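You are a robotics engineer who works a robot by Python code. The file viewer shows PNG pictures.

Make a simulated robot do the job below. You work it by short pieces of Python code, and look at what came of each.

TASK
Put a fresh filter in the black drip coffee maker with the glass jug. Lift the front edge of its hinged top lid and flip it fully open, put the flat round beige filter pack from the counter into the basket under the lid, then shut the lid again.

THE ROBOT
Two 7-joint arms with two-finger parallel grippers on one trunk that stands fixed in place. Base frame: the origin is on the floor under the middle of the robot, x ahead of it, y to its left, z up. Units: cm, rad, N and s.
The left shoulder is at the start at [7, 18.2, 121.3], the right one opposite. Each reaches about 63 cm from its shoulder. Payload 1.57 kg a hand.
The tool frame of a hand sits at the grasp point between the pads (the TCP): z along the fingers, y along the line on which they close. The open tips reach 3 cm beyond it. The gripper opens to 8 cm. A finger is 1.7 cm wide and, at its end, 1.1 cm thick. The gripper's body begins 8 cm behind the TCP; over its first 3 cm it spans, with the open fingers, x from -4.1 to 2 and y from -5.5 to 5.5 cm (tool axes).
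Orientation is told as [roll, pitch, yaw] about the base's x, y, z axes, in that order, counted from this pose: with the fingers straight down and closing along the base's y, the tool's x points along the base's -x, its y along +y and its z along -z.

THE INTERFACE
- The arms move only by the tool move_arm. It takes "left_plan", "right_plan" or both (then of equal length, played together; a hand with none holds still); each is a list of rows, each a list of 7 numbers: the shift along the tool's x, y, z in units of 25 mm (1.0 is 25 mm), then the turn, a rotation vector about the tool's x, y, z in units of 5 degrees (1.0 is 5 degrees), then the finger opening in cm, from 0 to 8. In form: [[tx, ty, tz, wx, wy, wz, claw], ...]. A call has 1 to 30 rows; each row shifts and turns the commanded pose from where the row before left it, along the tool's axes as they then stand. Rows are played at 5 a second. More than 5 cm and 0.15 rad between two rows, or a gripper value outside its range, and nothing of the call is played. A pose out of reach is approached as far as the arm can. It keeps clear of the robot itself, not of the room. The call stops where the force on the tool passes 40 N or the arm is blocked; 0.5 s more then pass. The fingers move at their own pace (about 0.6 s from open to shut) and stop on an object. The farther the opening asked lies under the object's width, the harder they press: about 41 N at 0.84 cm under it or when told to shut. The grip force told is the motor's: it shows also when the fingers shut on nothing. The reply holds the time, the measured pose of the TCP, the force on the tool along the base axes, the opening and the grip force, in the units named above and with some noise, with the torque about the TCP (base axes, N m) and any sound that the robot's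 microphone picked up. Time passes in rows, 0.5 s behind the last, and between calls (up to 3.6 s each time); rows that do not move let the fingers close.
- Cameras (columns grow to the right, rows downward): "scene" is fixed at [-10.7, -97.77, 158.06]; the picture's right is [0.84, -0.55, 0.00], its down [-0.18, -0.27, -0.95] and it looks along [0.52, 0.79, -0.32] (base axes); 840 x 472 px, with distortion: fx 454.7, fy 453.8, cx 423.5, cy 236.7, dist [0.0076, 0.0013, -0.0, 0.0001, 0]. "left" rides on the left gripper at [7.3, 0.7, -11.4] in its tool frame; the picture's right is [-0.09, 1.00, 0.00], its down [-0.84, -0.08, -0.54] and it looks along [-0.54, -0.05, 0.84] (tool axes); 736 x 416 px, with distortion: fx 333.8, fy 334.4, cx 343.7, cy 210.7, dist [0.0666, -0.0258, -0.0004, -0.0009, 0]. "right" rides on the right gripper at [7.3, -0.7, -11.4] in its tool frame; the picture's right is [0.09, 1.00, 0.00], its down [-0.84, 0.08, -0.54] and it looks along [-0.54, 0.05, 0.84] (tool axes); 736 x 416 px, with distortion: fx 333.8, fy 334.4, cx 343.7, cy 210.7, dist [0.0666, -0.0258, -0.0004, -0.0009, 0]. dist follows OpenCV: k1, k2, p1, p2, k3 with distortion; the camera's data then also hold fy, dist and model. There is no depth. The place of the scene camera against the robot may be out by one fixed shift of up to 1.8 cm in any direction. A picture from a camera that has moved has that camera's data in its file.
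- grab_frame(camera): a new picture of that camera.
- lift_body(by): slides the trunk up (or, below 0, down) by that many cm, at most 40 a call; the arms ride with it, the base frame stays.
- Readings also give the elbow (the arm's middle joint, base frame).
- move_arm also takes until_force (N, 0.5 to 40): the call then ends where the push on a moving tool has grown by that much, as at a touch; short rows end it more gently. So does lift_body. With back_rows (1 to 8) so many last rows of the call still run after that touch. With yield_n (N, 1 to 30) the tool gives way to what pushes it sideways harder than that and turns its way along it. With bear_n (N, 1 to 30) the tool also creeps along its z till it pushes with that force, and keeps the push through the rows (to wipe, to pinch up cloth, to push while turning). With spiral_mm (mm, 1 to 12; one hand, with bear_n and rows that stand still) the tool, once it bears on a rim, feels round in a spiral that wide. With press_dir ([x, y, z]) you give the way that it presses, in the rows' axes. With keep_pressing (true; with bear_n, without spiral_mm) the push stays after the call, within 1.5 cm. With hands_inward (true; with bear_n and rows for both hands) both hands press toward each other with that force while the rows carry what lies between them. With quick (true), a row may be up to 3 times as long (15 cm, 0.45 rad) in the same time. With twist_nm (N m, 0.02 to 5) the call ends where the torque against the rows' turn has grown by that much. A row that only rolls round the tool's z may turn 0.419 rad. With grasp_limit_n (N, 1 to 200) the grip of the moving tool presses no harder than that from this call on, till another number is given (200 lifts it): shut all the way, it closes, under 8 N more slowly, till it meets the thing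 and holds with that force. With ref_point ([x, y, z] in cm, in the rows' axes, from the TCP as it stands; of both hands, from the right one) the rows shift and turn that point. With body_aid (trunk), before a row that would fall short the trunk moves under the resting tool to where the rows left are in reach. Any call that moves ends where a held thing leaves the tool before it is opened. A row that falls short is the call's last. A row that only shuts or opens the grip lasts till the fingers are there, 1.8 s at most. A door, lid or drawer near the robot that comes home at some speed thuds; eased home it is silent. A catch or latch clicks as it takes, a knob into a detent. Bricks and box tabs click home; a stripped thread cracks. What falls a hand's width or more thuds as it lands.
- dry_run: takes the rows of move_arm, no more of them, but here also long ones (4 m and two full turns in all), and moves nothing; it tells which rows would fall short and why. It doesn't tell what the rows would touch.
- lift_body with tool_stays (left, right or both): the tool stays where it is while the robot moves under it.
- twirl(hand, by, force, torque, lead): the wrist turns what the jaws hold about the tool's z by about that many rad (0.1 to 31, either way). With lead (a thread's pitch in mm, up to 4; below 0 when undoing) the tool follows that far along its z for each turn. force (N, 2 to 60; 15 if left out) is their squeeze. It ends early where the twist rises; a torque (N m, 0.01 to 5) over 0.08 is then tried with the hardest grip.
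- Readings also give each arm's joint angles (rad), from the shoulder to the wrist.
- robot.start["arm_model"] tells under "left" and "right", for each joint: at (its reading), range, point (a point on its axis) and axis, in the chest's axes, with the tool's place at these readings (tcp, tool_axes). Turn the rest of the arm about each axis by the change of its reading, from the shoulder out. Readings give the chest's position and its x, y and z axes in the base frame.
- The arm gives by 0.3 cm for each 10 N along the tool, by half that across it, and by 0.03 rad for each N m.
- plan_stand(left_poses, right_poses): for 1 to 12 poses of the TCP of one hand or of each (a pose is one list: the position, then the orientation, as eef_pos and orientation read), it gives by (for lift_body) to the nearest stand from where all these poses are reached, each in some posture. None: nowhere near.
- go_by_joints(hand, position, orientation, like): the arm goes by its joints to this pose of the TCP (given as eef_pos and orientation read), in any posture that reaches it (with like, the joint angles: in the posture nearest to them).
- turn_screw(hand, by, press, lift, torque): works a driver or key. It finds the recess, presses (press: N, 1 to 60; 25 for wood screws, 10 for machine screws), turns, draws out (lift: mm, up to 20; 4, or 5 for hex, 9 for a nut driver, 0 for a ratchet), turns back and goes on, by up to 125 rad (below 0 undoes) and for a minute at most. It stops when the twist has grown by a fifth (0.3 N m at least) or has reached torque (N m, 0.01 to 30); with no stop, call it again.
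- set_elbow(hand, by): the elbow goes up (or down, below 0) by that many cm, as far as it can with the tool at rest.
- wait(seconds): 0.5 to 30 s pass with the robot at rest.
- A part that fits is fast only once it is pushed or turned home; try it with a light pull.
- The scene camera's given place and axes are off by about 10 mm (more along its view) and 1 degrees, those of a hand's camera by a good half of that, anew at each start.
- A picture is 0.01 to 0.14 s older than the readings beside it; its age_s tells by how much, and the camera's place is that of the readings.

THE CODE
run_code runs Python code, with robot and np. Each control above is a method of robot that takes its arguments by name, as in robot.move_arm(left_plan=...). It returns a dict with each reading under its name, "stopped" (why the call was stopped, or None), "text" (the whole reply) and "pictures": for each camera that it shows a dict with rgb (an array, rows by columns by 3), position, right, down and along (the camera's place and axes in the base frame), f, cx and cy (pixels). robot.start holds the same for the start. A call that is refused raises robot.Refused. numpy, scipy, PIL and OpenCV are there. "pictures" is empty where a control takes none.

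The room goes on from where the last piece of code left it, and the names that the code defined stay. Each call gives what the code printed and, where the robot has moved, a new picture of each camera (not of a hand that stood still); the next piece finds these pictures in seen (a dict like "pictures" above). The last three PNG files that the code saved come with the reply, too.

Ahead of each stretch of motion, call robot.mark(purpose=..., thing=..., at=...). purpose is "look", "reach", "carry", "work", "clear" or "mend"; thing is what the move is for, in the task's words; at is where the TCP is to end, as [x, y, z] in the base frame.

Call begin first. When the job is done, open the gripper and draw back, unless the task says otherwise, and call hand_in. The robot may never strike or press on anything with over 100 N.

Request:
begin()

```text
The code runs in /workdir/runs/start0.
time_s: 0.0
left_eef_pos: [33.62, 18.37, 129.57]
left_orientation: [-0.002, -0.003, 0.003]
left_contact_force: [-0.4, -0.1, -0.3]
left_torque: [0.02, 0.01, 0.04]
left_opening: 8.0
left_finger_force: 0.1
left_joint angles: [2.751, 0.309, -2.433, 0.946, 2.606, -2.009, 0.37]
left_elbow: [16.56, 23.68, 140.18]
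right_eef_pos: [33.59, -18.35, 129.6]
right_orientation: [0.003, -0.003, -0.003]
right_contact_force: [-0.1, 0.5, -0.1]
right_torque: [-0.02, -0.02, -0.01]
right_opening: 7.99
right_finger_force: 0.1
right_joint angles: [2.754, 0.302, -2.447, 0.941, -0.527, 2.009, -2.779]
right_elbow: [16.66, -23.41, 140.21]
trunk travel left (down, up): [-85.0, 9.0]
chest position: [0.37, 0.02, 121.33]
chest axes: [[1.0, 0.0, -0.0022], [0.0, 1.0, 0.0001], [0.0022, -0.0001, 1.0]]
at 0 s; pictures: scene, right, left
```

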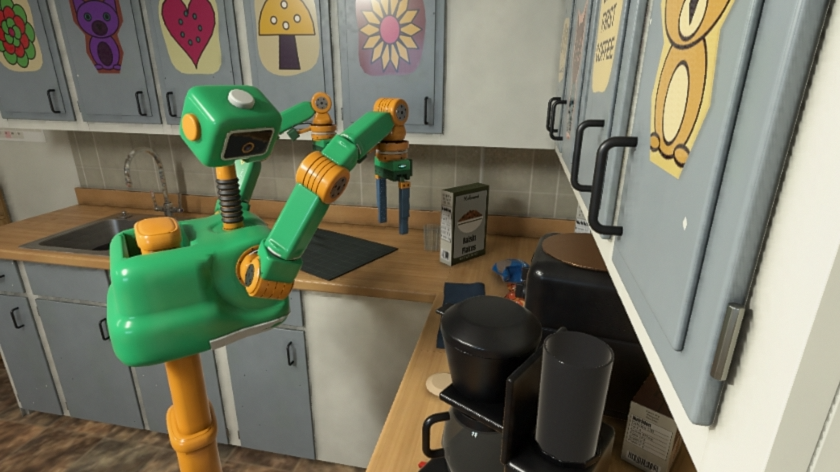

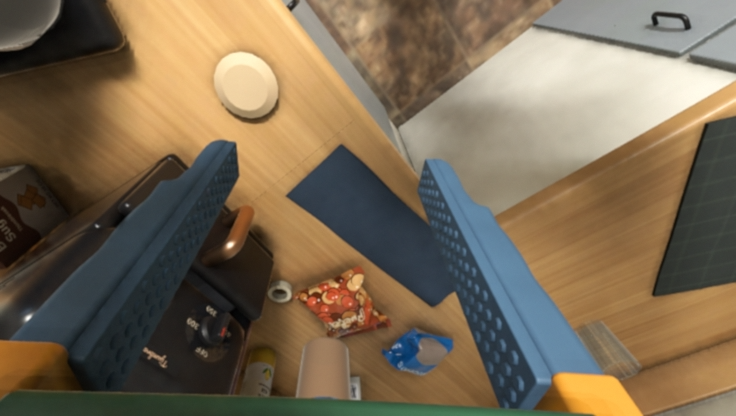

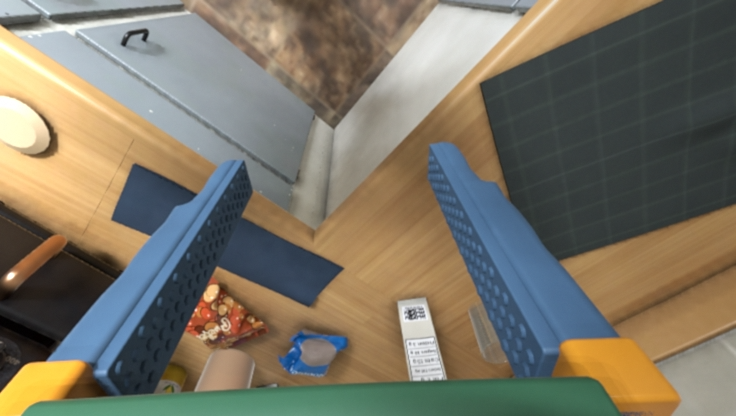

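```python
from PIL import Image
import cv2, json
st=robot.start
print(st.keys())
for k,v in st['pictures'].items():
    print(k,{a:b for a,b in v.items() if a!='rgb'})
    Image.fromarray(v['rgb']).save(f'{k}0.png')
print(st['arm_model'])
im=Image.fromarray(st['pictures']['scene']['rgb']).crop((400,260,680,472)).resize((1400,1060),Image.LANCZOS); im.save('z0.png')
im=Image.fromarray(st['pictures']['right']['rgb']).crop((0,0,368,208)).resize((1472,832),Image.LANCZOS); im.save('z1.png')
```

```text
dict_keys(['stopped', 'text', 'time_s', 'left_eef_pos', 'left_orientation', 'left_contact_force', 'left_torque', 'left_opening', 'left_finger_force', 'left_joint angles', 'left_elbow', 'right_eef_pos', 'right_orientation', 'right_contact_force', 'right_torque', 'right_opening', 'right_finger_force', 'right_joint angles', 'right_elbow', 'trunk travel left (down, up)', 'chest position', 'chest axes', 'pictures', 'arm_model'])
scene {'position': array([-10.7 , -97.77, 158.06]), 'right': array([ 0.8373, -0.5468,  0.    ]), 'down': array([-0.1776, -0.2719, -0.9458]), 'along': array([ 0.5172,  0.7919, -0.3247]), 'f': 454.7, 'cx': 423.5, 'cy': 236.7, 'fy': 453.8, 'dist': array([ 0.0076,  0.0013, -0.    ,  0.0001,  0.    ]), 'model': 'radial', 'age_s': 0.109}
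right {'position': array([ 26.43, -18.82, 141.22]), 'right': array([-0.0901,  0.9959,  0.0018]), 'down': array([0.8361, 0.0746, 0.5435]), 'along': array([ 0.5412,  0.0504, -0.8393]), 'f': 333.8, 'cx': 343.7, 'cy': 210.7, 'fy': 334.4, 'dist': array([ 0.0666, -0.0258, -0.0004, -0.0009,  0.    ]), 'model': 'radial', 'age_s': 0.098}
left {'position': array([ 26.42,  18.85, 140.94]), 'right': array([ 8.97e-02,  9.96e-01, -8.00e-04]), 'down': array([ 0.8353, -0.0748,  0.5446]), 'along': array([ 0.5424, -0.0494, -0.8387]), 'f': 333.8, 'cx': 343.7, 'cy': 210.7, 'fy': 334.4, 'dist': array([ 0.0666, -0.0258, -0.0004, -0.0009,  0.    ]), 'model': 'radial', 'age_s': 0.099}
{'left': {'at': [2.75046, 0.30875, -2.43386, 0.94614, 2.60578, -2.00957, 0.37018], 'range': [[-1.15192, 2.96706], [-0.40143, 2.56563], [-2.56563, 2.56563], [0.03491, 2.51327], [-2.86234, 2.86234], [-2.00713, 2.00713], [-3.00197, 3.00197]], 'point': [[6.74, 12.99, -0.01], [6.74, 18.22, -0.01], [9.1, 20.21, 5.77], [16.37, 23.47, 19.01], [21.44, 22.74, 23.52], [32.99, 18.29, 29.42], [33.02, 18.28, 23.92]], 'axis': [[0.0, -1.0, 0.0001], [-0.9253, 0.0, 0.3792], [-0.3613, -0.304, -0.8815], [0.514, 0.7238, -0.4603], [-0.8424, 0.3246, -0.4302], [-0.3593, -0.9332, -0.0007], [-0.0058, 0.0015, 1.0]], 'slides': [False, False, False, False, False, False, False], 'tcp': [33.11, 18.26, 8.42], 'tool_axes': [[-1.0, -0.0027, -0.0058], [-0.0027, 1.0, -0.0016], [0.0058, -0.0015, -1.0]]}, 'right': {'at': [2.75343, 0.30264, -2.4466, 0.94108, -0.52622, 2.0094, -2.77856], 'range': [[-1.15192, 2.96706], [-0.40143, 2.56563], [-2.56563, 2.56563], [0.03491, 2.51327], [-2.86234, 2.86234], [-2.00713, 2.00713], [-3.00197, 3.00197]], 'point': [[6.74, -12.96, 0.0], [6.74, -18.19, 0.0], [9.09, -20.14, 5.79], [16.34, -23.33, 19.06], [21.41, -22.62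, 23.58], [32.99, -18.25, 29.47], [33.02, -18.24, 23.98]], 'axis': [[0.0, -1.0, 0.0001], [0.9264, 0.0, -0.3765], [0.3594, -0.298, 0.8843], [-0.507, 0.7332, 0.4531], [0.8448, 0.3186, 0.4299], [-0.3526, 0.9358, -0.0005], [0.0056, 0.0016, -1.0]], 'slides': [False, False, False, False, False, False, False], 'tcp': [33.1, -18.22, 8.48], 'tool_axes': [[-1.0, 0.0026, -0.0056], [0.0026, 1.0, 0.0016], [0.0056, 0.0016, -1.0]]}}
at 0 s; pictures: left0.png, z0.png, z1.png
```

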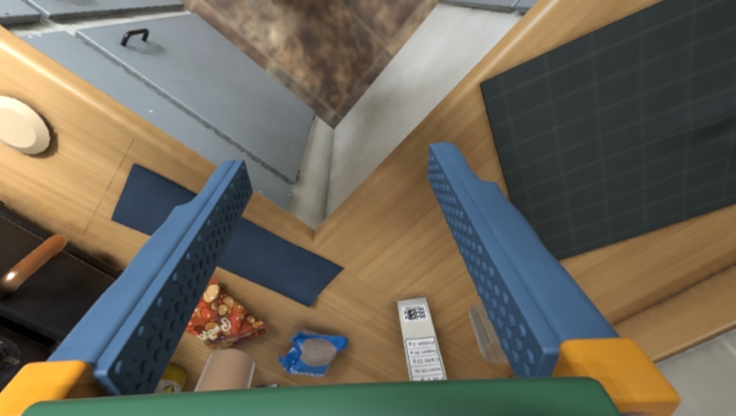

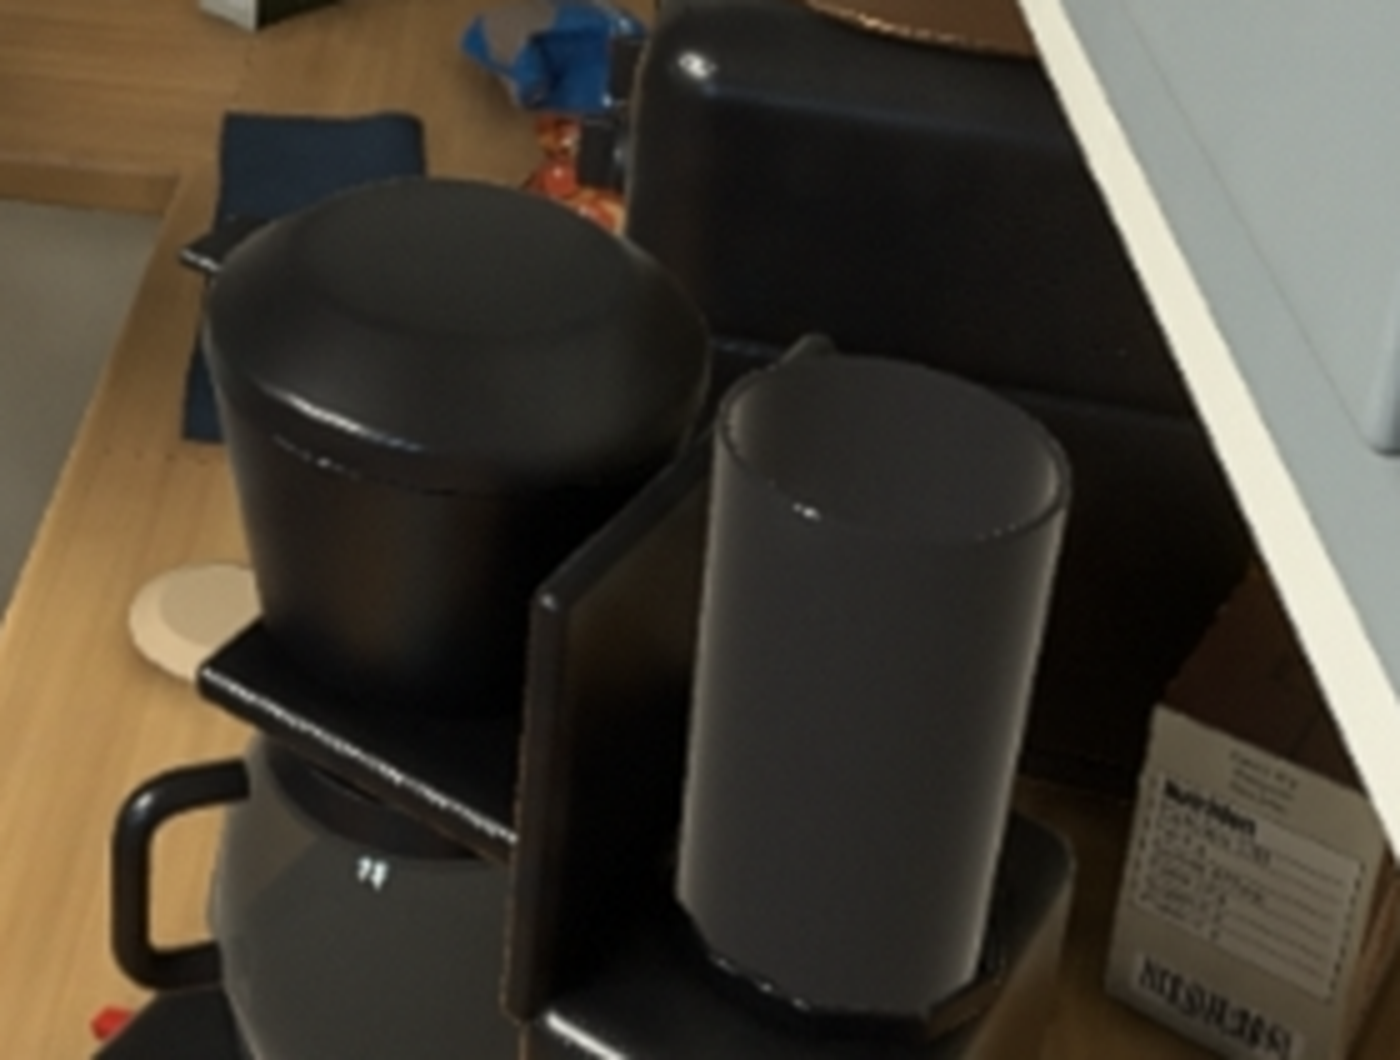

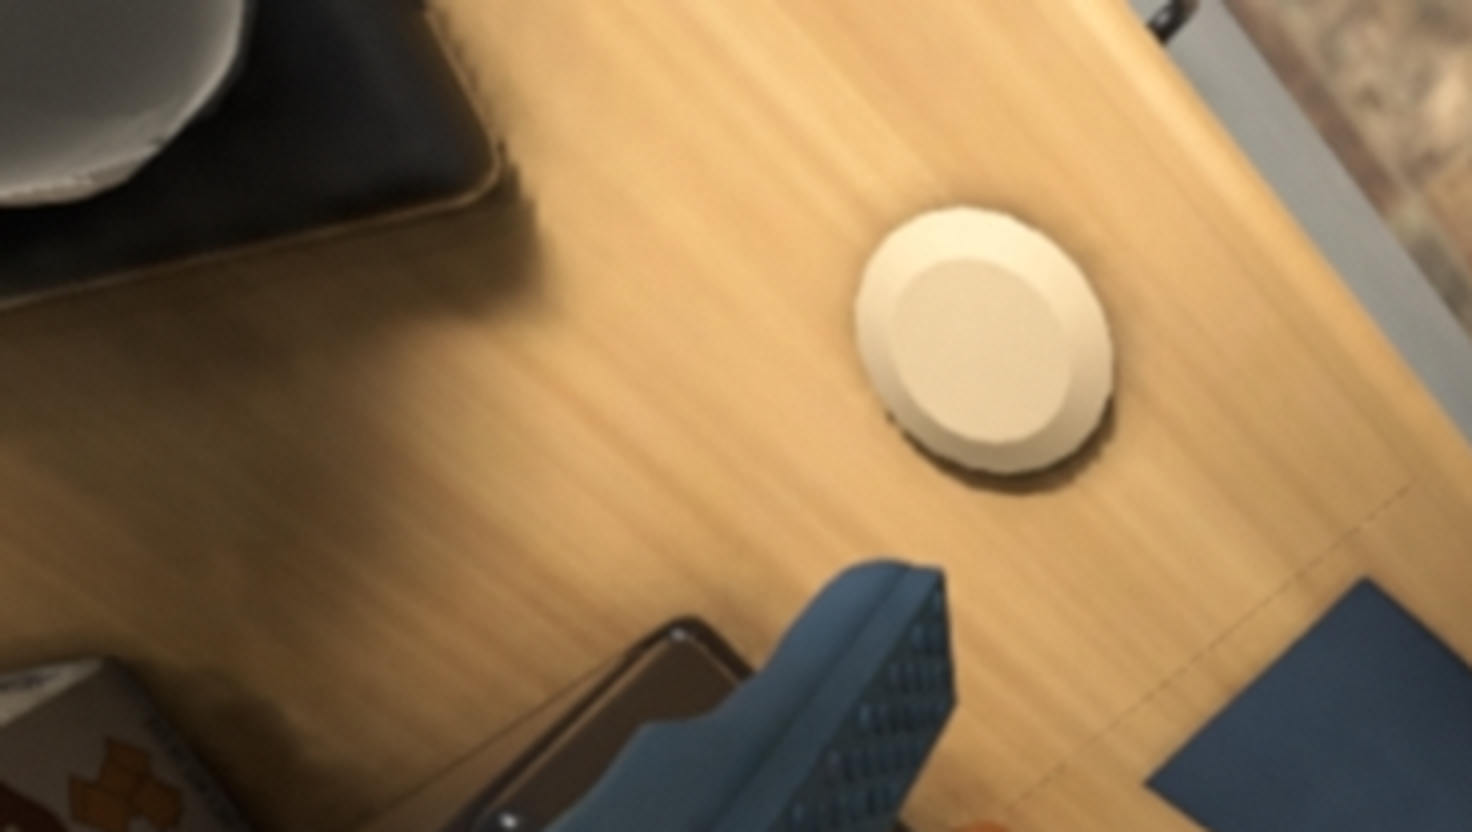

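```python
from scipy.spatial.transform import Rotation as Rot
from scipy.optimize import least_squares
def K(c): return np.array([[c['f'],0,c['cx']],[0,c.get('fy',c['f']),c['cy']],[0,0,1.]])
def Rc(c): return np.array([c['right'],c['down'],c['along']],float)
def ray(c,u,v):
    p=cv2.undistortPoints(np.array([[[u,v]]],float),K(c),np.array(c['dist'],float))[0,0]
    d=Rc(c).T@np.array([p[0],p[1],1]); return np.array(c['position'],float),d/np.linalg.norm(d)
def proj(c,P):
    P=np.atleast_2d(np.array(P,float)); Q=(P-np.array(c['position']))@Rc(c).T
    uv,_=cv2.projectPoints(Q,np.zeros(3),np.zeros(3),K(c),np.array(c['dist'],float)); return uv[:,0]
def onz(c,u,v,z):
    o,d=ray(c,u,v); return o+d*(z-o[2])/d[2]
def tri(*obs):
    A=np.zeros((3,3));b=np.zeros(3);rs=[ray(*o) for o in obs]
    for o,d in rs:
        M=np.eye(3)-np.outer(d,d);A+=M;b+=M@o
    P=np.linalg.solve(A,b); return P,[round(float(np.linalg.norm(np.cross(P-o,d))),2) for o,d in rs]
def crop(c,box,s,name,gamma=1.0,grid=None):
    a=c['rgb'] if isinstance(c,dict) else c
    a=(255*(a/255.)**gamma).astype(np.uint8)
    im=Image.fromarray(a).crop(box).resize((int((box[2]-box[0])*s),int((box[3]-box[1])*s)),Image.BICUBIC)
    if grid:
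        from PIL import ImageDraw
        d=ImageDraw.Draw(im)
        for x in range((box[0]//grid+1)*grid,box[2],grid):
            d.line([((x+.5-box[0])*s,0),((x+.5-box[0])*s,10)],fill=(255,255,0)); d.text(((x+.5-box[0])*s+2,10),str(x),fill=(255,255,0))
        for y in range((box[1]//grid+1)*grid,box[3],grid):
            d.line([(0,(y+.5-box[1])*s),(10,(y+.5-box[1])*s)],fill=(255,255,0)); d.text((12,(y+.5-box[1])*s-5),str(y),fill=(255,255,0))
    im.save(name); return im
np.set_printoptions(precision=2,suppress=True)
S0,R0,L0=[st['pictures'][k] for k in('scene','right','left')]
print('pack',tri((R0,245.5,85),(L0,22,124)))
print('cloth c1',tri((R0,341,144.5),(L0,133,164)))
print('cloth c2',tri((R0,286.5,195.5),(L0,111.5,219)))
print('cloth c3',tri((R0,433,306),(L0,310,306)))
print('mat',tri((R0,706,123),(L0,481,83)))
print('mat',tri((R0,653,295),(L0,548,262)))
print('mat scene', tri((R0,706,123),(L0,481,83),(S0,329,280)))
print('pack scene',tri((R0,245.5,85),(S0,444,384)))
crop(S0,(400,270,640,472),6,'z0.png',0.55,20)
crop(L0,(0,60,200,260),5,'z1.png',1,20)
```

```text
pack (array([ 39.7 , -32.27,  88.62]), [0.25, 0.25])
cloth c1 (array([ 46.91, -17.33,  90.32]), [0.2, 0.2])
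cloth c2 (array([ 57.46, -26.17,  89.73]), [0.11, 0.11])
cloth c3 (array([82.96,  6.28, 90.26]), [0.33, 0.33])
mat (array([39.09, 37.4 , 90.16]), [0.24, 0.24])
mat (array([80.49, 59.15, 84.02]), [0.14, 0.14])
mat scene (array([38.36, 35.13, 94.26]), [1.58, 0.75, 1.07])
pack scene (array([ 38.06, -30.62,  95.63]), [0.37, 0.37])
at 0 s; pictures: z0.png, z1.png
```

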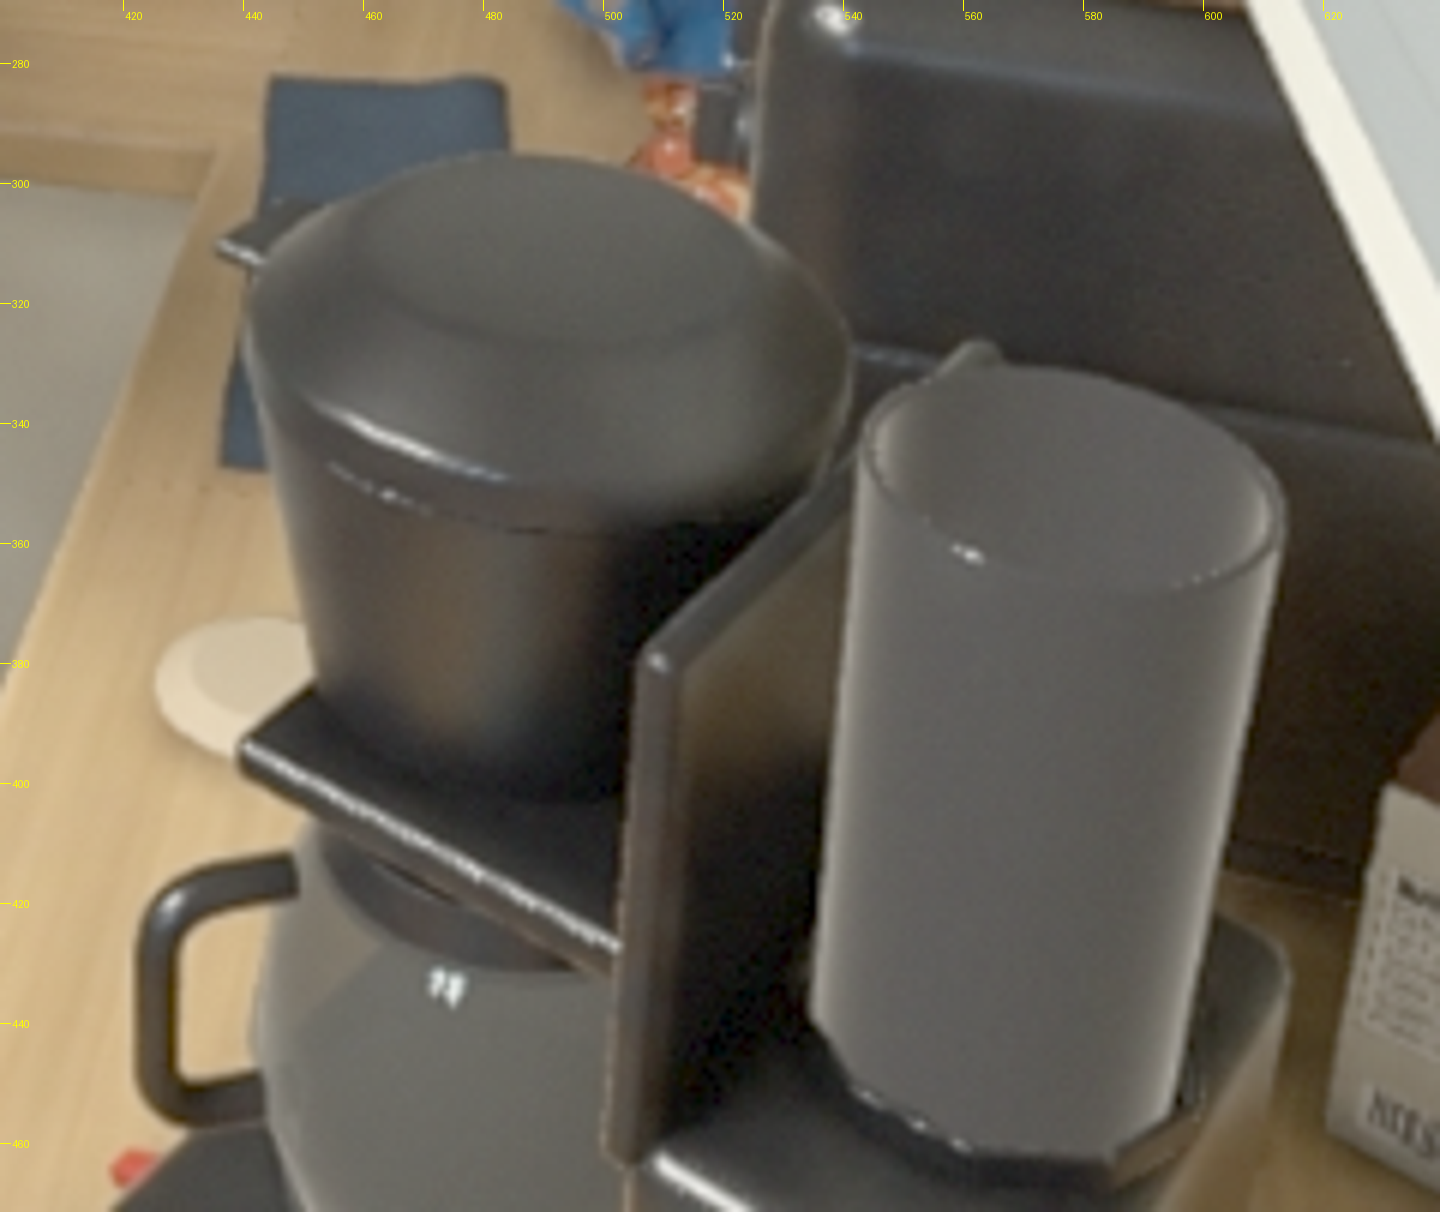

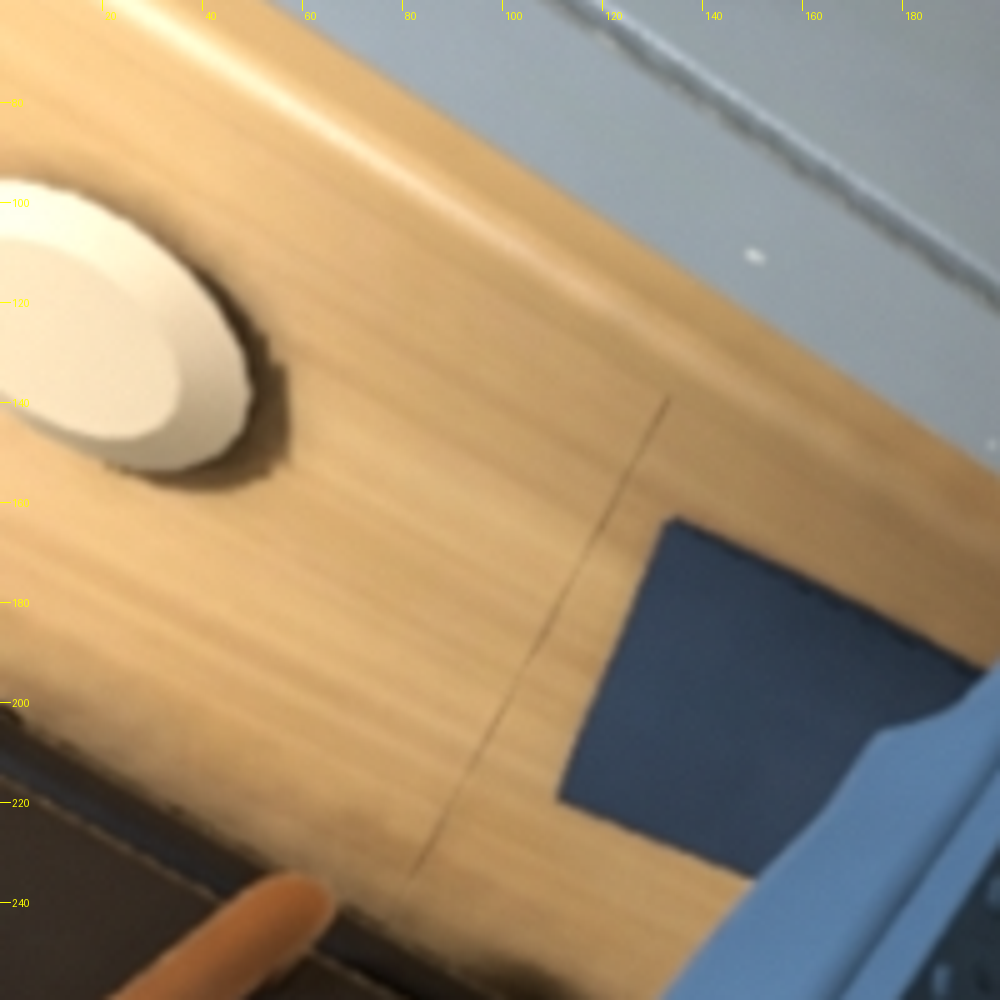

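```python
def Rtool(o):
    return Rot.from_euler('xyz',o).as_matrix()@np.diag([-1.,1,-1])
p=np.array(st['right_eef_pos']);R=Rtool(st['right_orientation'])
for s in(-1,1):
    print(proj(S0,p+R@np.array([0,s*4.55,3])))
print('pack',tri((R0,245,86.5),(L0,12,127)), onz(R0,245,87,92),onz(S0,444,383,92))
for nm,uv in dict(c1=(436,347),c4=(444.5,282),c3=(483,283)).items(): print(nm,onz(S0,*uv,90.3))
print(onz(R0,341,144.5,90.3),onz(L0,343,268,90.3),onz(L0,310,306,90.3))
crop(S0,(340,130,460,250),8,'z0.png',0.8,10)
crop(S0,(280,160,520,320),6,'z1.png',0.8,20)
crop(R0,(0,0,200,130),7,'z2.png',0.5,20)
```

```text
[[404.49 244.28]]
[[383.26 232.32]]
pack (array([ 39.4 , -31.78,  90.85]), [0.29, 0.29]) [ 38.88 -31.48  92.  ] [ 41.54 -26.43  92.  ]
c1 [ 50.04 -10.9   90.3 ]
c4 [76.31 21.79 90.3 ]
c3 [87.22 13.66 90.3 ]
[ 46.7  -17.33  90.3 ] [72.95 14.49 90.3 ] [83.41  6.23 90.3 ]
at 0 s; pictures: z0.png, z1.png, z2.png
```

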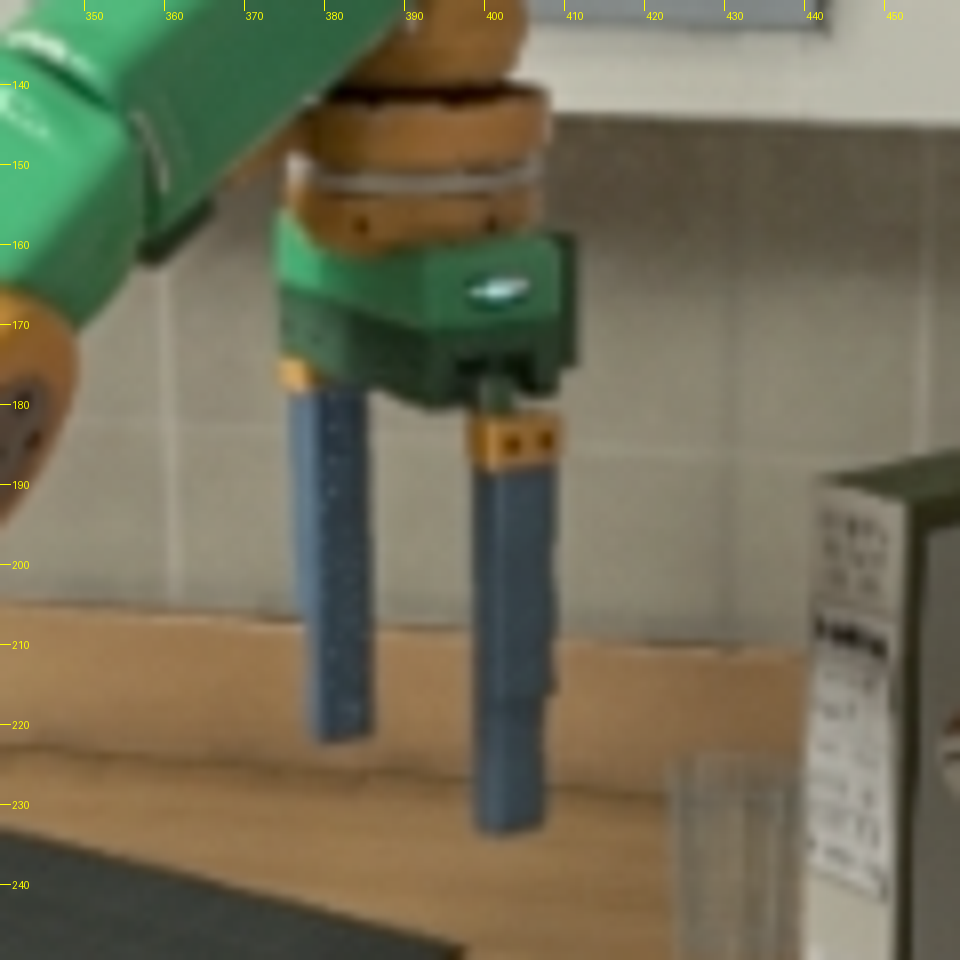

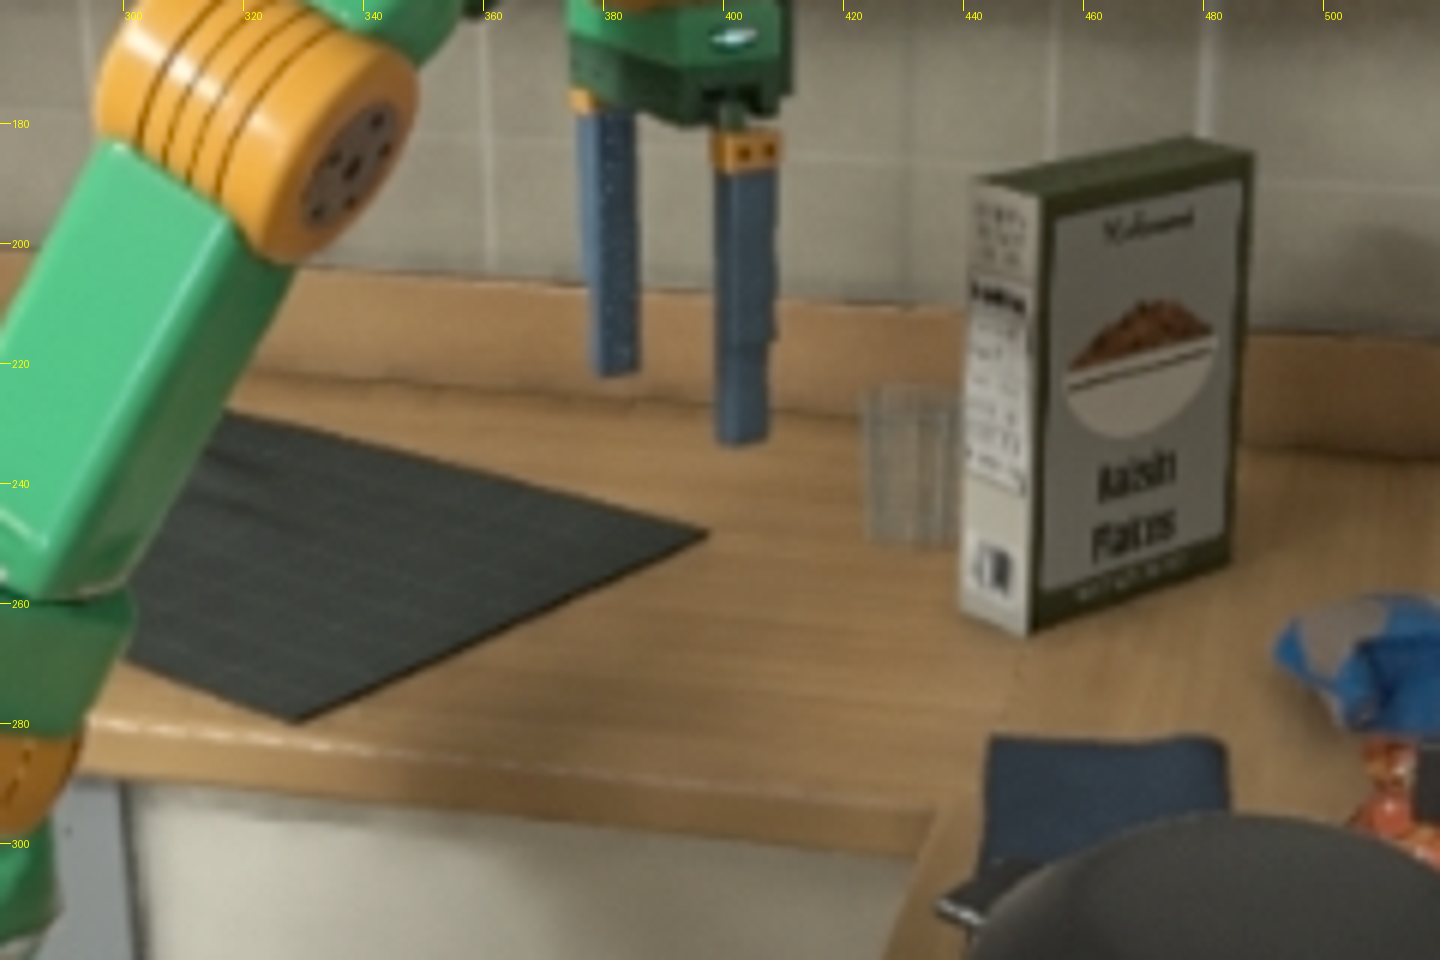

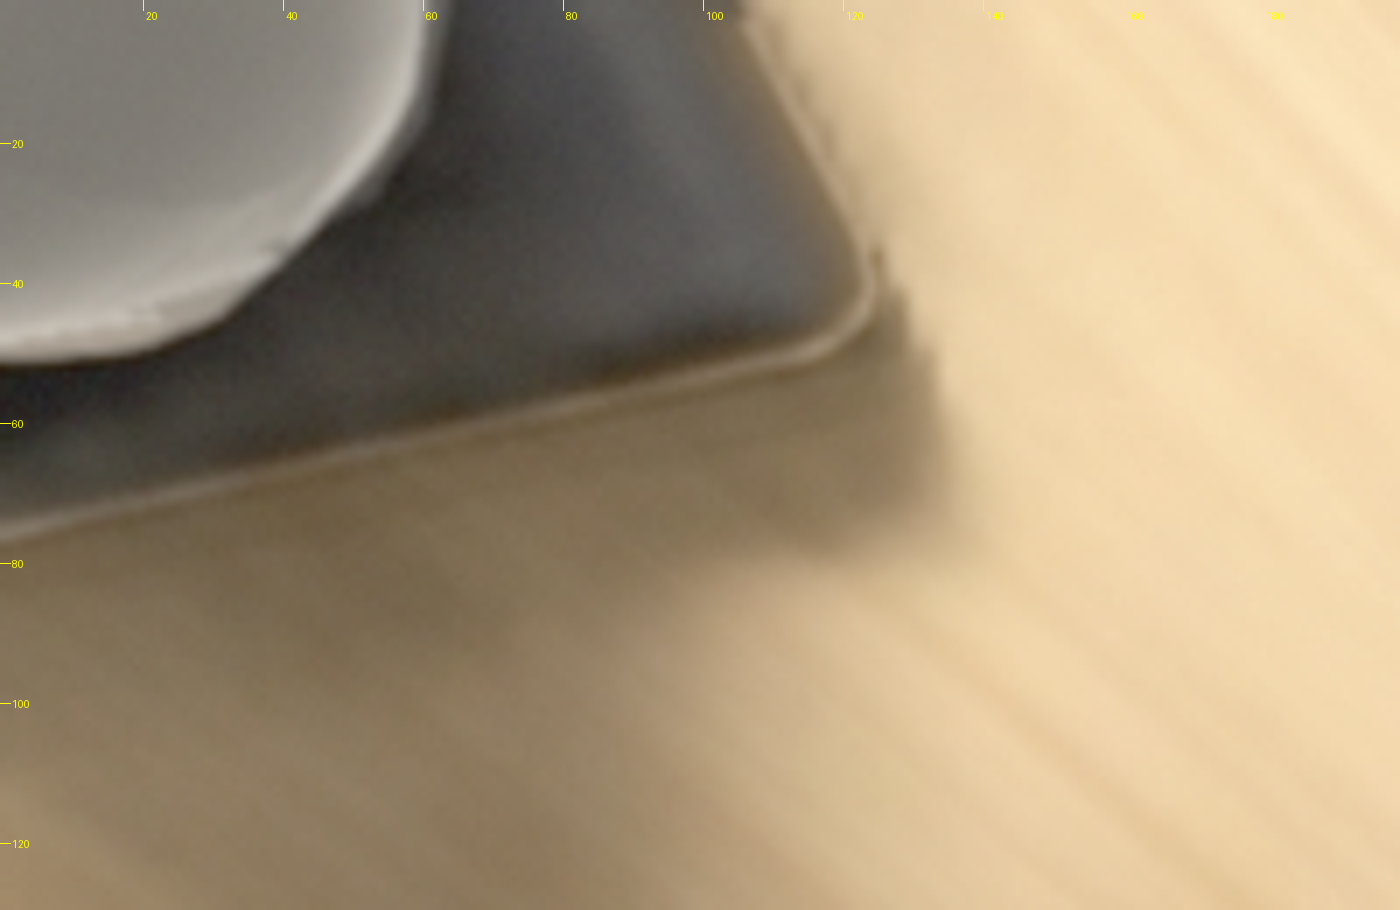

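```python
def adj(c,x):
    c=dict(c);M=Rc(c)@Rot.from_rotvec(x[3:6]).as_matrix().T
    c['right'],c['down'],c['along']=M;c['position']=np.array(c['position'])+x[:3];return c
p=np.array(st['right_eef_pos']);R=Rtool(st['right_orientation'])
fixed=[(p+R@np.array([0,-4.55,3]),(403,233.3)),(p+R@np.array([0,4.55,3]),(382.3,221.8))]
# counter landmarks: (R0 uv, L0 uv, S0 uv, dz)
lm=[((341,144.5),(133,163.5),(436,347),0.3),((286.5,195.5),(111,219.5),None,0.3),((433,306),(310,306),(483,282.5),0.3),(None,(343,268),(444.5,282),0.3),
    ((706,123),(481,83),(329,279.5),0.3),((653,295),None,(397.5,248.3),0.3),((245,86.5),(12,127),(444,382),1.8)]
def res(x):
    S=adj(S0,x[:6]);Rr=adj(R0,x[6:12]);Ll=adj(L0,x[12:18]);zc=x[18];r=[]
    for P,uv in fixed:r+=list((proj(S,P)[0]-uv)/0.7)
    for i,(a,b,c,dz) in enumerate(lm):
        P=[x[19+2*i],x[20+2*i],zc+dz]
        for cam,uv in((Rr,a),(Ll,b),(S,c)):
            if uv is not None:r+=list((proj(cam,P)[0]-uv)/(1.0 if i<6 else 2))
    r+=list(x[:3]/1.2)+list(x[3:6]/0.012)+list(x[6:9]/0.35)+list(x[9:12]/0.007)+list(x[12:15]/0.35)+list(x[15:18]/0.007)
    return np.array(r)
x0=np.zeros(19+2*len(lm));x0[18]=90
for i,(a,b,c,dz) in enumerate(lm): x0[19+2*i:21+2*i]=(onz(R0,*a,90) if a else onz(L0,*b,90))[:2]
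s=least_squares(res,x0);x=s.x
print(x[:3],np.degrees(x[3:6]),x[6:9],np.degrees(x[9:12]),x[12:15],np.degrees(x[15:18]),x[18],x[19:].reshape(-1,2),s.fun)
xS=x[:6].copy();S1=adj(S0,xS);Rr0=adj(R0,x[6:12])
for z in (90,93,95): print(z,onz(Rr0,124,46,z),onz(Rr0,0,74,z),onz(Rr0,104,0,z))
for z in (116,118,120,122,124,126): print(z,onz(S1,491,311,z),onz(S1,441,324,z),onz(S1,541,333,z),onz(S1,436,310,z))
```

```text
[-0.44 -1.14 -0.88] [-0.61  0.19  0.02] [ 0.1   0.16 -0.06] [ 0.22 -0.15  0.06] [-0.02 -0.13  0.03] [-0.43  0.24 -0.09] 91.2876874865002 [[ 46.35 -17.05]
 [ 56.42 -25.49]
 [ 81.48   6.02]
 [ 71.34  14.02]
 [ 38.74  36.32]
 [ 73.59  49.54]
 [ 38.87 -30.69]] [ 0.22  0.06 -0.15  0.07 -0.28 -0.38  0.5   0.15  0.13  0.44  0.13 -0.11
 -0.11  0.18  0.07  0.26  0.07 -0.36  0.25  0.29 -0.1  -0.28  0.23 -0.79
 -0.05  0.15 -0.02  0.15 -0.76  0.33  0.06 -0.12  0.25 -0.08  0.52  0.51
 -0.91  0.03 -0.3  -0.47 -0.36 -0.95 -0.74 -0.88  0.28  0.03  0.28  0.46
 -0.16  0.54 -0.37  0.14 -0.07 -0.37  0.08 -1.06  0.6  -0.21]
90 [ 35.99 -47.22  90.  ] [ 41.38 -64.93  90.  ] [ 30.92 -48.23  90.  ]
93 [ 35.44 -45.54  93.  ] [ 40.51 -62.22  93.  ] [ 30.66 -46.5   93.  ]
95 [ 35.07 -44.43  95.  ] [ 39.93 -60.41  95.  ] [ 30.49 -45.34  95.  ]
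116 [ 40.31 -43.17 116.  ] [ 29.83 -41.97 116.  ] [ 42.37 -53.57 116.  ] [ 31.96 -37.33 116.  ]
118 [ 37.81 -45.87 118.  ] [ 27.84 -44.74 118.  ] [ 39.77 -55.77 118.  ] [ 29.87 -40.33 118.  ]
120 [ 35.31 -48.58 120.  ] [ 25.85 -47.5  120.  ] [ 37.17 -57.97 120.  ] [ 27.77 -43.32 120.  ]
122 [ 32.82 -51.29 122.  ] [ 23.86 -50.27 122.  ] [ 34.57 -60.18 122.  ] [ 25.68 -46.31 122.  ]
124 [ 30.32 -54.   124.  ] [ 21.87 -53.03 124.  ] [ 31.98 -62.38 124.  ] [ 23.59 -49.3  124.  ]
126 [ 27.82 -56.7  126.  ] [ 19.88 -55.8  126.  ] [ 29.38 -64.58 126.  ] [ 21.49 -52.29 126.  ]
at 0 s; pictures: none, as the robot has not moved
```

```python
zc=91.3
print('edge',onz(Rr0,287,5,zc),onz(Rr0,415,178,zc),onz(S1,366,470,zc),onz(S1,435,295,zc))
for z in (118,120,122): 
    a,b=onz(S1,508,379,z),onz(S1,563,328,z);print('plate',a,b,np.degrees(np.arctan2(*(b-a)[1::-1])))
for z in (111,113,115): 
    a,b=onz(S1,440,394,z),onz(S1,502,427,z);print('shelf',a,b,np.degrees(np.arctan2(*(a-b)[1::-1])))
for z in (132,135,137,140): 
    print('cab',z,onz(S1,700,471,z),onz(S1,556,150,z),onz(S1,443,147,z),onz(S1,695,425,z))
for z in (93,94,95): print('base',onz(S1,418,470,z),onz(S1,430,458,z),onz(S1,422,464,z))
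crop(S0,(520,0,840,472),3,'z0.png',0.8,20)
```

```text
edge [ 28.95 -25.29  91.3 ] [51.33 -4.14 91.3 ] [ 14.41 -41.53  91.3 ] [63.12  7.85 91.3 ]
plate [ 27.12 -61.63 118.  ] [ 43.98 -56.64 118.  ] 16.486921887264124
plate [ 25.17 -63.53 120.  ] [ 41.16 -58.8  120.  ] 16.486921887264106
plate [ 23.21 -65.44 122.  ] [ 38.35 -60.96 122.  ] 16.486921887264103
shelf [ 22.64 -52.02 111.  ] [ 25.9  -62.39 111.  ] 107.41929963128376
shelf [ 21.18 -54.05 113.  ] [ 24.29 -63.97 113.  ] 107.41929963128369
shelf [ 19.72 -56.08 115.  ] [ 22.69 -65.55 115.  ] 107.41929963128369
cab 132 [ 17.51 -89.25 132.  ] [118.6   12.74 132.  ] [ 88.46  40.28 132.  ] [ 21.59 -86.8  132.  ]
cab 135 [ 14.1 -90.4 135. ] [103.14  -0.56 135.  ] [ 76.59  23.7  135.  ] [ 17.69 -88.24 135.  ]
cab 137 [ 11.82 -91.17 137.  ] [ 92.83  -9.43 137.  ] [ 68.68  12.64 137.  ] [ 15.09 -89.2  137.  ]
cab 140 [  8.41 -92.32 140.  ] [ 77.37 -22.74 140.  ] [ 56.81  -3.95 140.  ] [ 11.19 -90.65 140.  ]
base [ 21.25 -47.88  93.  ] [ 24.43 -46.85  93.  ] [ 22.52 -47.18  93.  ]
base [ 20.75 -48.68  94.  ] [ 23.88 -47.66  94.  ] [ 22.   -47.99  94.  ]
base [ 20.24 -49.47  95.  ] [ 23.33 -48.47  95.  ] [ 21.48 -48.8   95.  ]
at 0 s; pictures: z0.png
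```

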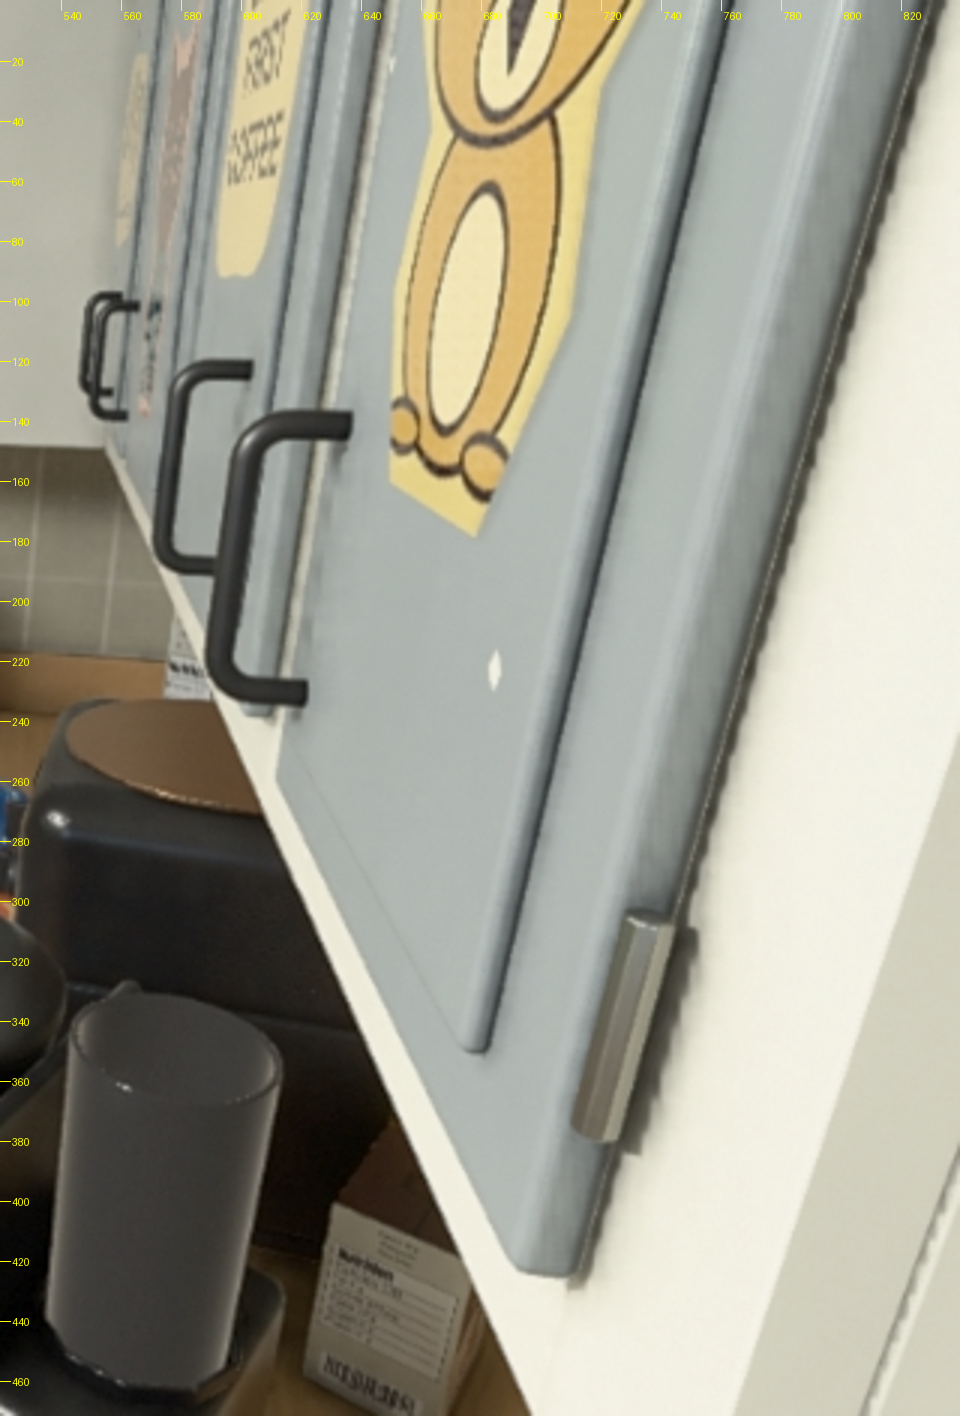

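```python
AM=st['arm_model']['right']
q0=np.array(AM['at']);PT=np.array(AM['point']);AX=np.array(AM['axis']);AX/=np.linalg.norm(AX,axis=1)[:,None]
RNG=np.array(AM['range']);TCP0=np.array(AM['tcp']);TA0=Rot.from_matrix(np.array(AM['tool_axes']).T).as_matrix()
def fk(q,chest):
    R=np.eye(3);t=np.zeros(3);pts=[]
    for i in range(7):
        pts.append(R@PT[i]+t)
        Ri=Rot.from_rotvec(AX[i]*(q[i]-q0[i])).as_matrix()
        t=R@(PT[i]-Ri@PT[i])+t;R=R@Ri
    return R@TCP0+t+chest,R@TA0,np.array(pts)+chest
def ik(P,R,chest,qs,w=0.3):
    def r(q):
        p,Rr,_=fk(q,chest)
        return np.r_[p-P,20*Rot.from_matrix(Rr@R.T).as_rotvec(),w*(q-qs)]
    s=least_squares(r,np.clip(qs,RNG[:,0]+.021,RNG[:,1]-.021),bounds=(RNG[:,0]+.02,RNG[:,1]-.02))
    return s.x,np.linalg.norm(s.fun[:6])
def eul(R): return Rot.from_matrix(R@np.diag([-1.,1,-1])).as_euler('xyz')
ch=np.array(st['chest position'])
print(fk(np.array(st['right_joint angles']),ch))
print('upper',np.linalg.norm(PT[3]-PT[1]),'fore',np.linalg.norm(PT[5]-PT[3]))
for e in (0.035,0.3,0.5,1,2,2.5):
    q=q0.copy();q[3]=e;pp=fk(q,ch)[2];print(e,np.linalg.norm(pp[5]-pp[1]))
# pack size
for uv in ((214,78),(278,92),(240,52),(251,118)): print(onz(Rr0,*uv,92.2))
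# cabinet handles, taken to lie on x-y=c
def onpl(c,u,v,n,d0):
    o,d=ray(c,u,v);return o+d*(d0-o@n)/(d@n)
for cc in (99,101):
  print([onpl(S1,*uv,np.array([1,-1,0.]),cc) for uv in((637,141),(622,230),(604,122),(695,425),(613,258))])
for cc in (94,96):
  print([onpl(S1,*uv,np.array([1,-1,0.]),cc) for uv in((600,148),(593,222),(578,128),(574,184))])
```

```text
(array([ 33.48, -18.21, 129.82]), array([[-1.  ,  0.  ,  0.01],
       [ 0.  ,  1.  ,  0.  ],
       [-0.01,  0.  , -1.  ]]), array([[  7.11, -12.94, 121.33],
       [  7.11, -18.17, 121.33],
       [  9.46, -20.12, 127.12],
       [ 16.7 , -23.3 , 140.4 ],
       [ 21.77, -22.58, 144.92],
       [ 33.35, -18.21, 150.81],
       [ 33.38, -18.21, 145.32]]))
upper 21.951382644380285 fore 20.282923852344368
0.035 42.06871044956831
0.3 42.193775852602876
0.5 41.79878339666048
1 39.00607412288233
2 26.488248378425492
2.5 17.55483640306327
[ 38.3  -35.14  92.2 ]
[ 39.26 -26.52  92.2 ]
[ 34.7  -31.35  92.2 ]
[ 43.33 -30.53  92.2 ]
[array([ 18.86, -80.14, 152.89]), array([ 19.03, -79.97, 146.26]), array([ 28.99, -70.01, 152.87]), array([  6.69, -92.31, 143.47]), array([ 20.09, -78.91, 143.4 ])]
[array([ 24.2 , -76.8 , 152.13]), array([ 24.41, -76.59, 144.32]), array([ 36.14, -64.86, 152.1 ]), array([  9.86, -91.14, 141.02]), array([ 25.65, -75.35, 140.94])]
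[array([ 11.24, -82.76, 153.35]), array([ 10.57, -83.43, 149.28]), array([ 19.32, -74.68, 153.26]), array([ 18.17, -75.83, 149.09])]
[array([ 18.43, -77.57, 152.12]), array([ 17.54, -78.46, 146.74]), array([ 29.09, -66.91, 152.  ]), array([ 27.57, -68.43, 146.5 ])]
at 0 s; pictures: none, as the robot has not moved
```

```python
def avg(cam,n=6):
    fr=[robot.grab_frame(camera=cam) for _ in range(n)]
    ps=[f['pictures'][cam] if 'pictures' in f else f for f in fr]
    c=dict(ps[-1]);c['rgb']=np.mean([p['rgb'] for p in ps],axis=0).round().astype(np.uint8);return c
Sa,Ra,La=avg('scene'),avg('right'),avg('left')
crop(Sa,(410,360,470,410),20,'z0.png',1,5)
crop(Ra,(200,40,300,135),12,'z1.png',1.5,10)
crop(La,(0,85,80,170),12,'z2.png',1.5,10)
print(robot.grab_frame(camera='right').keys())
```

```text
dict_keys(['stopped', 'text', 'taken', 'pictures'])
at 0 s; pictures: z0.png, z1.png, z2.png
```

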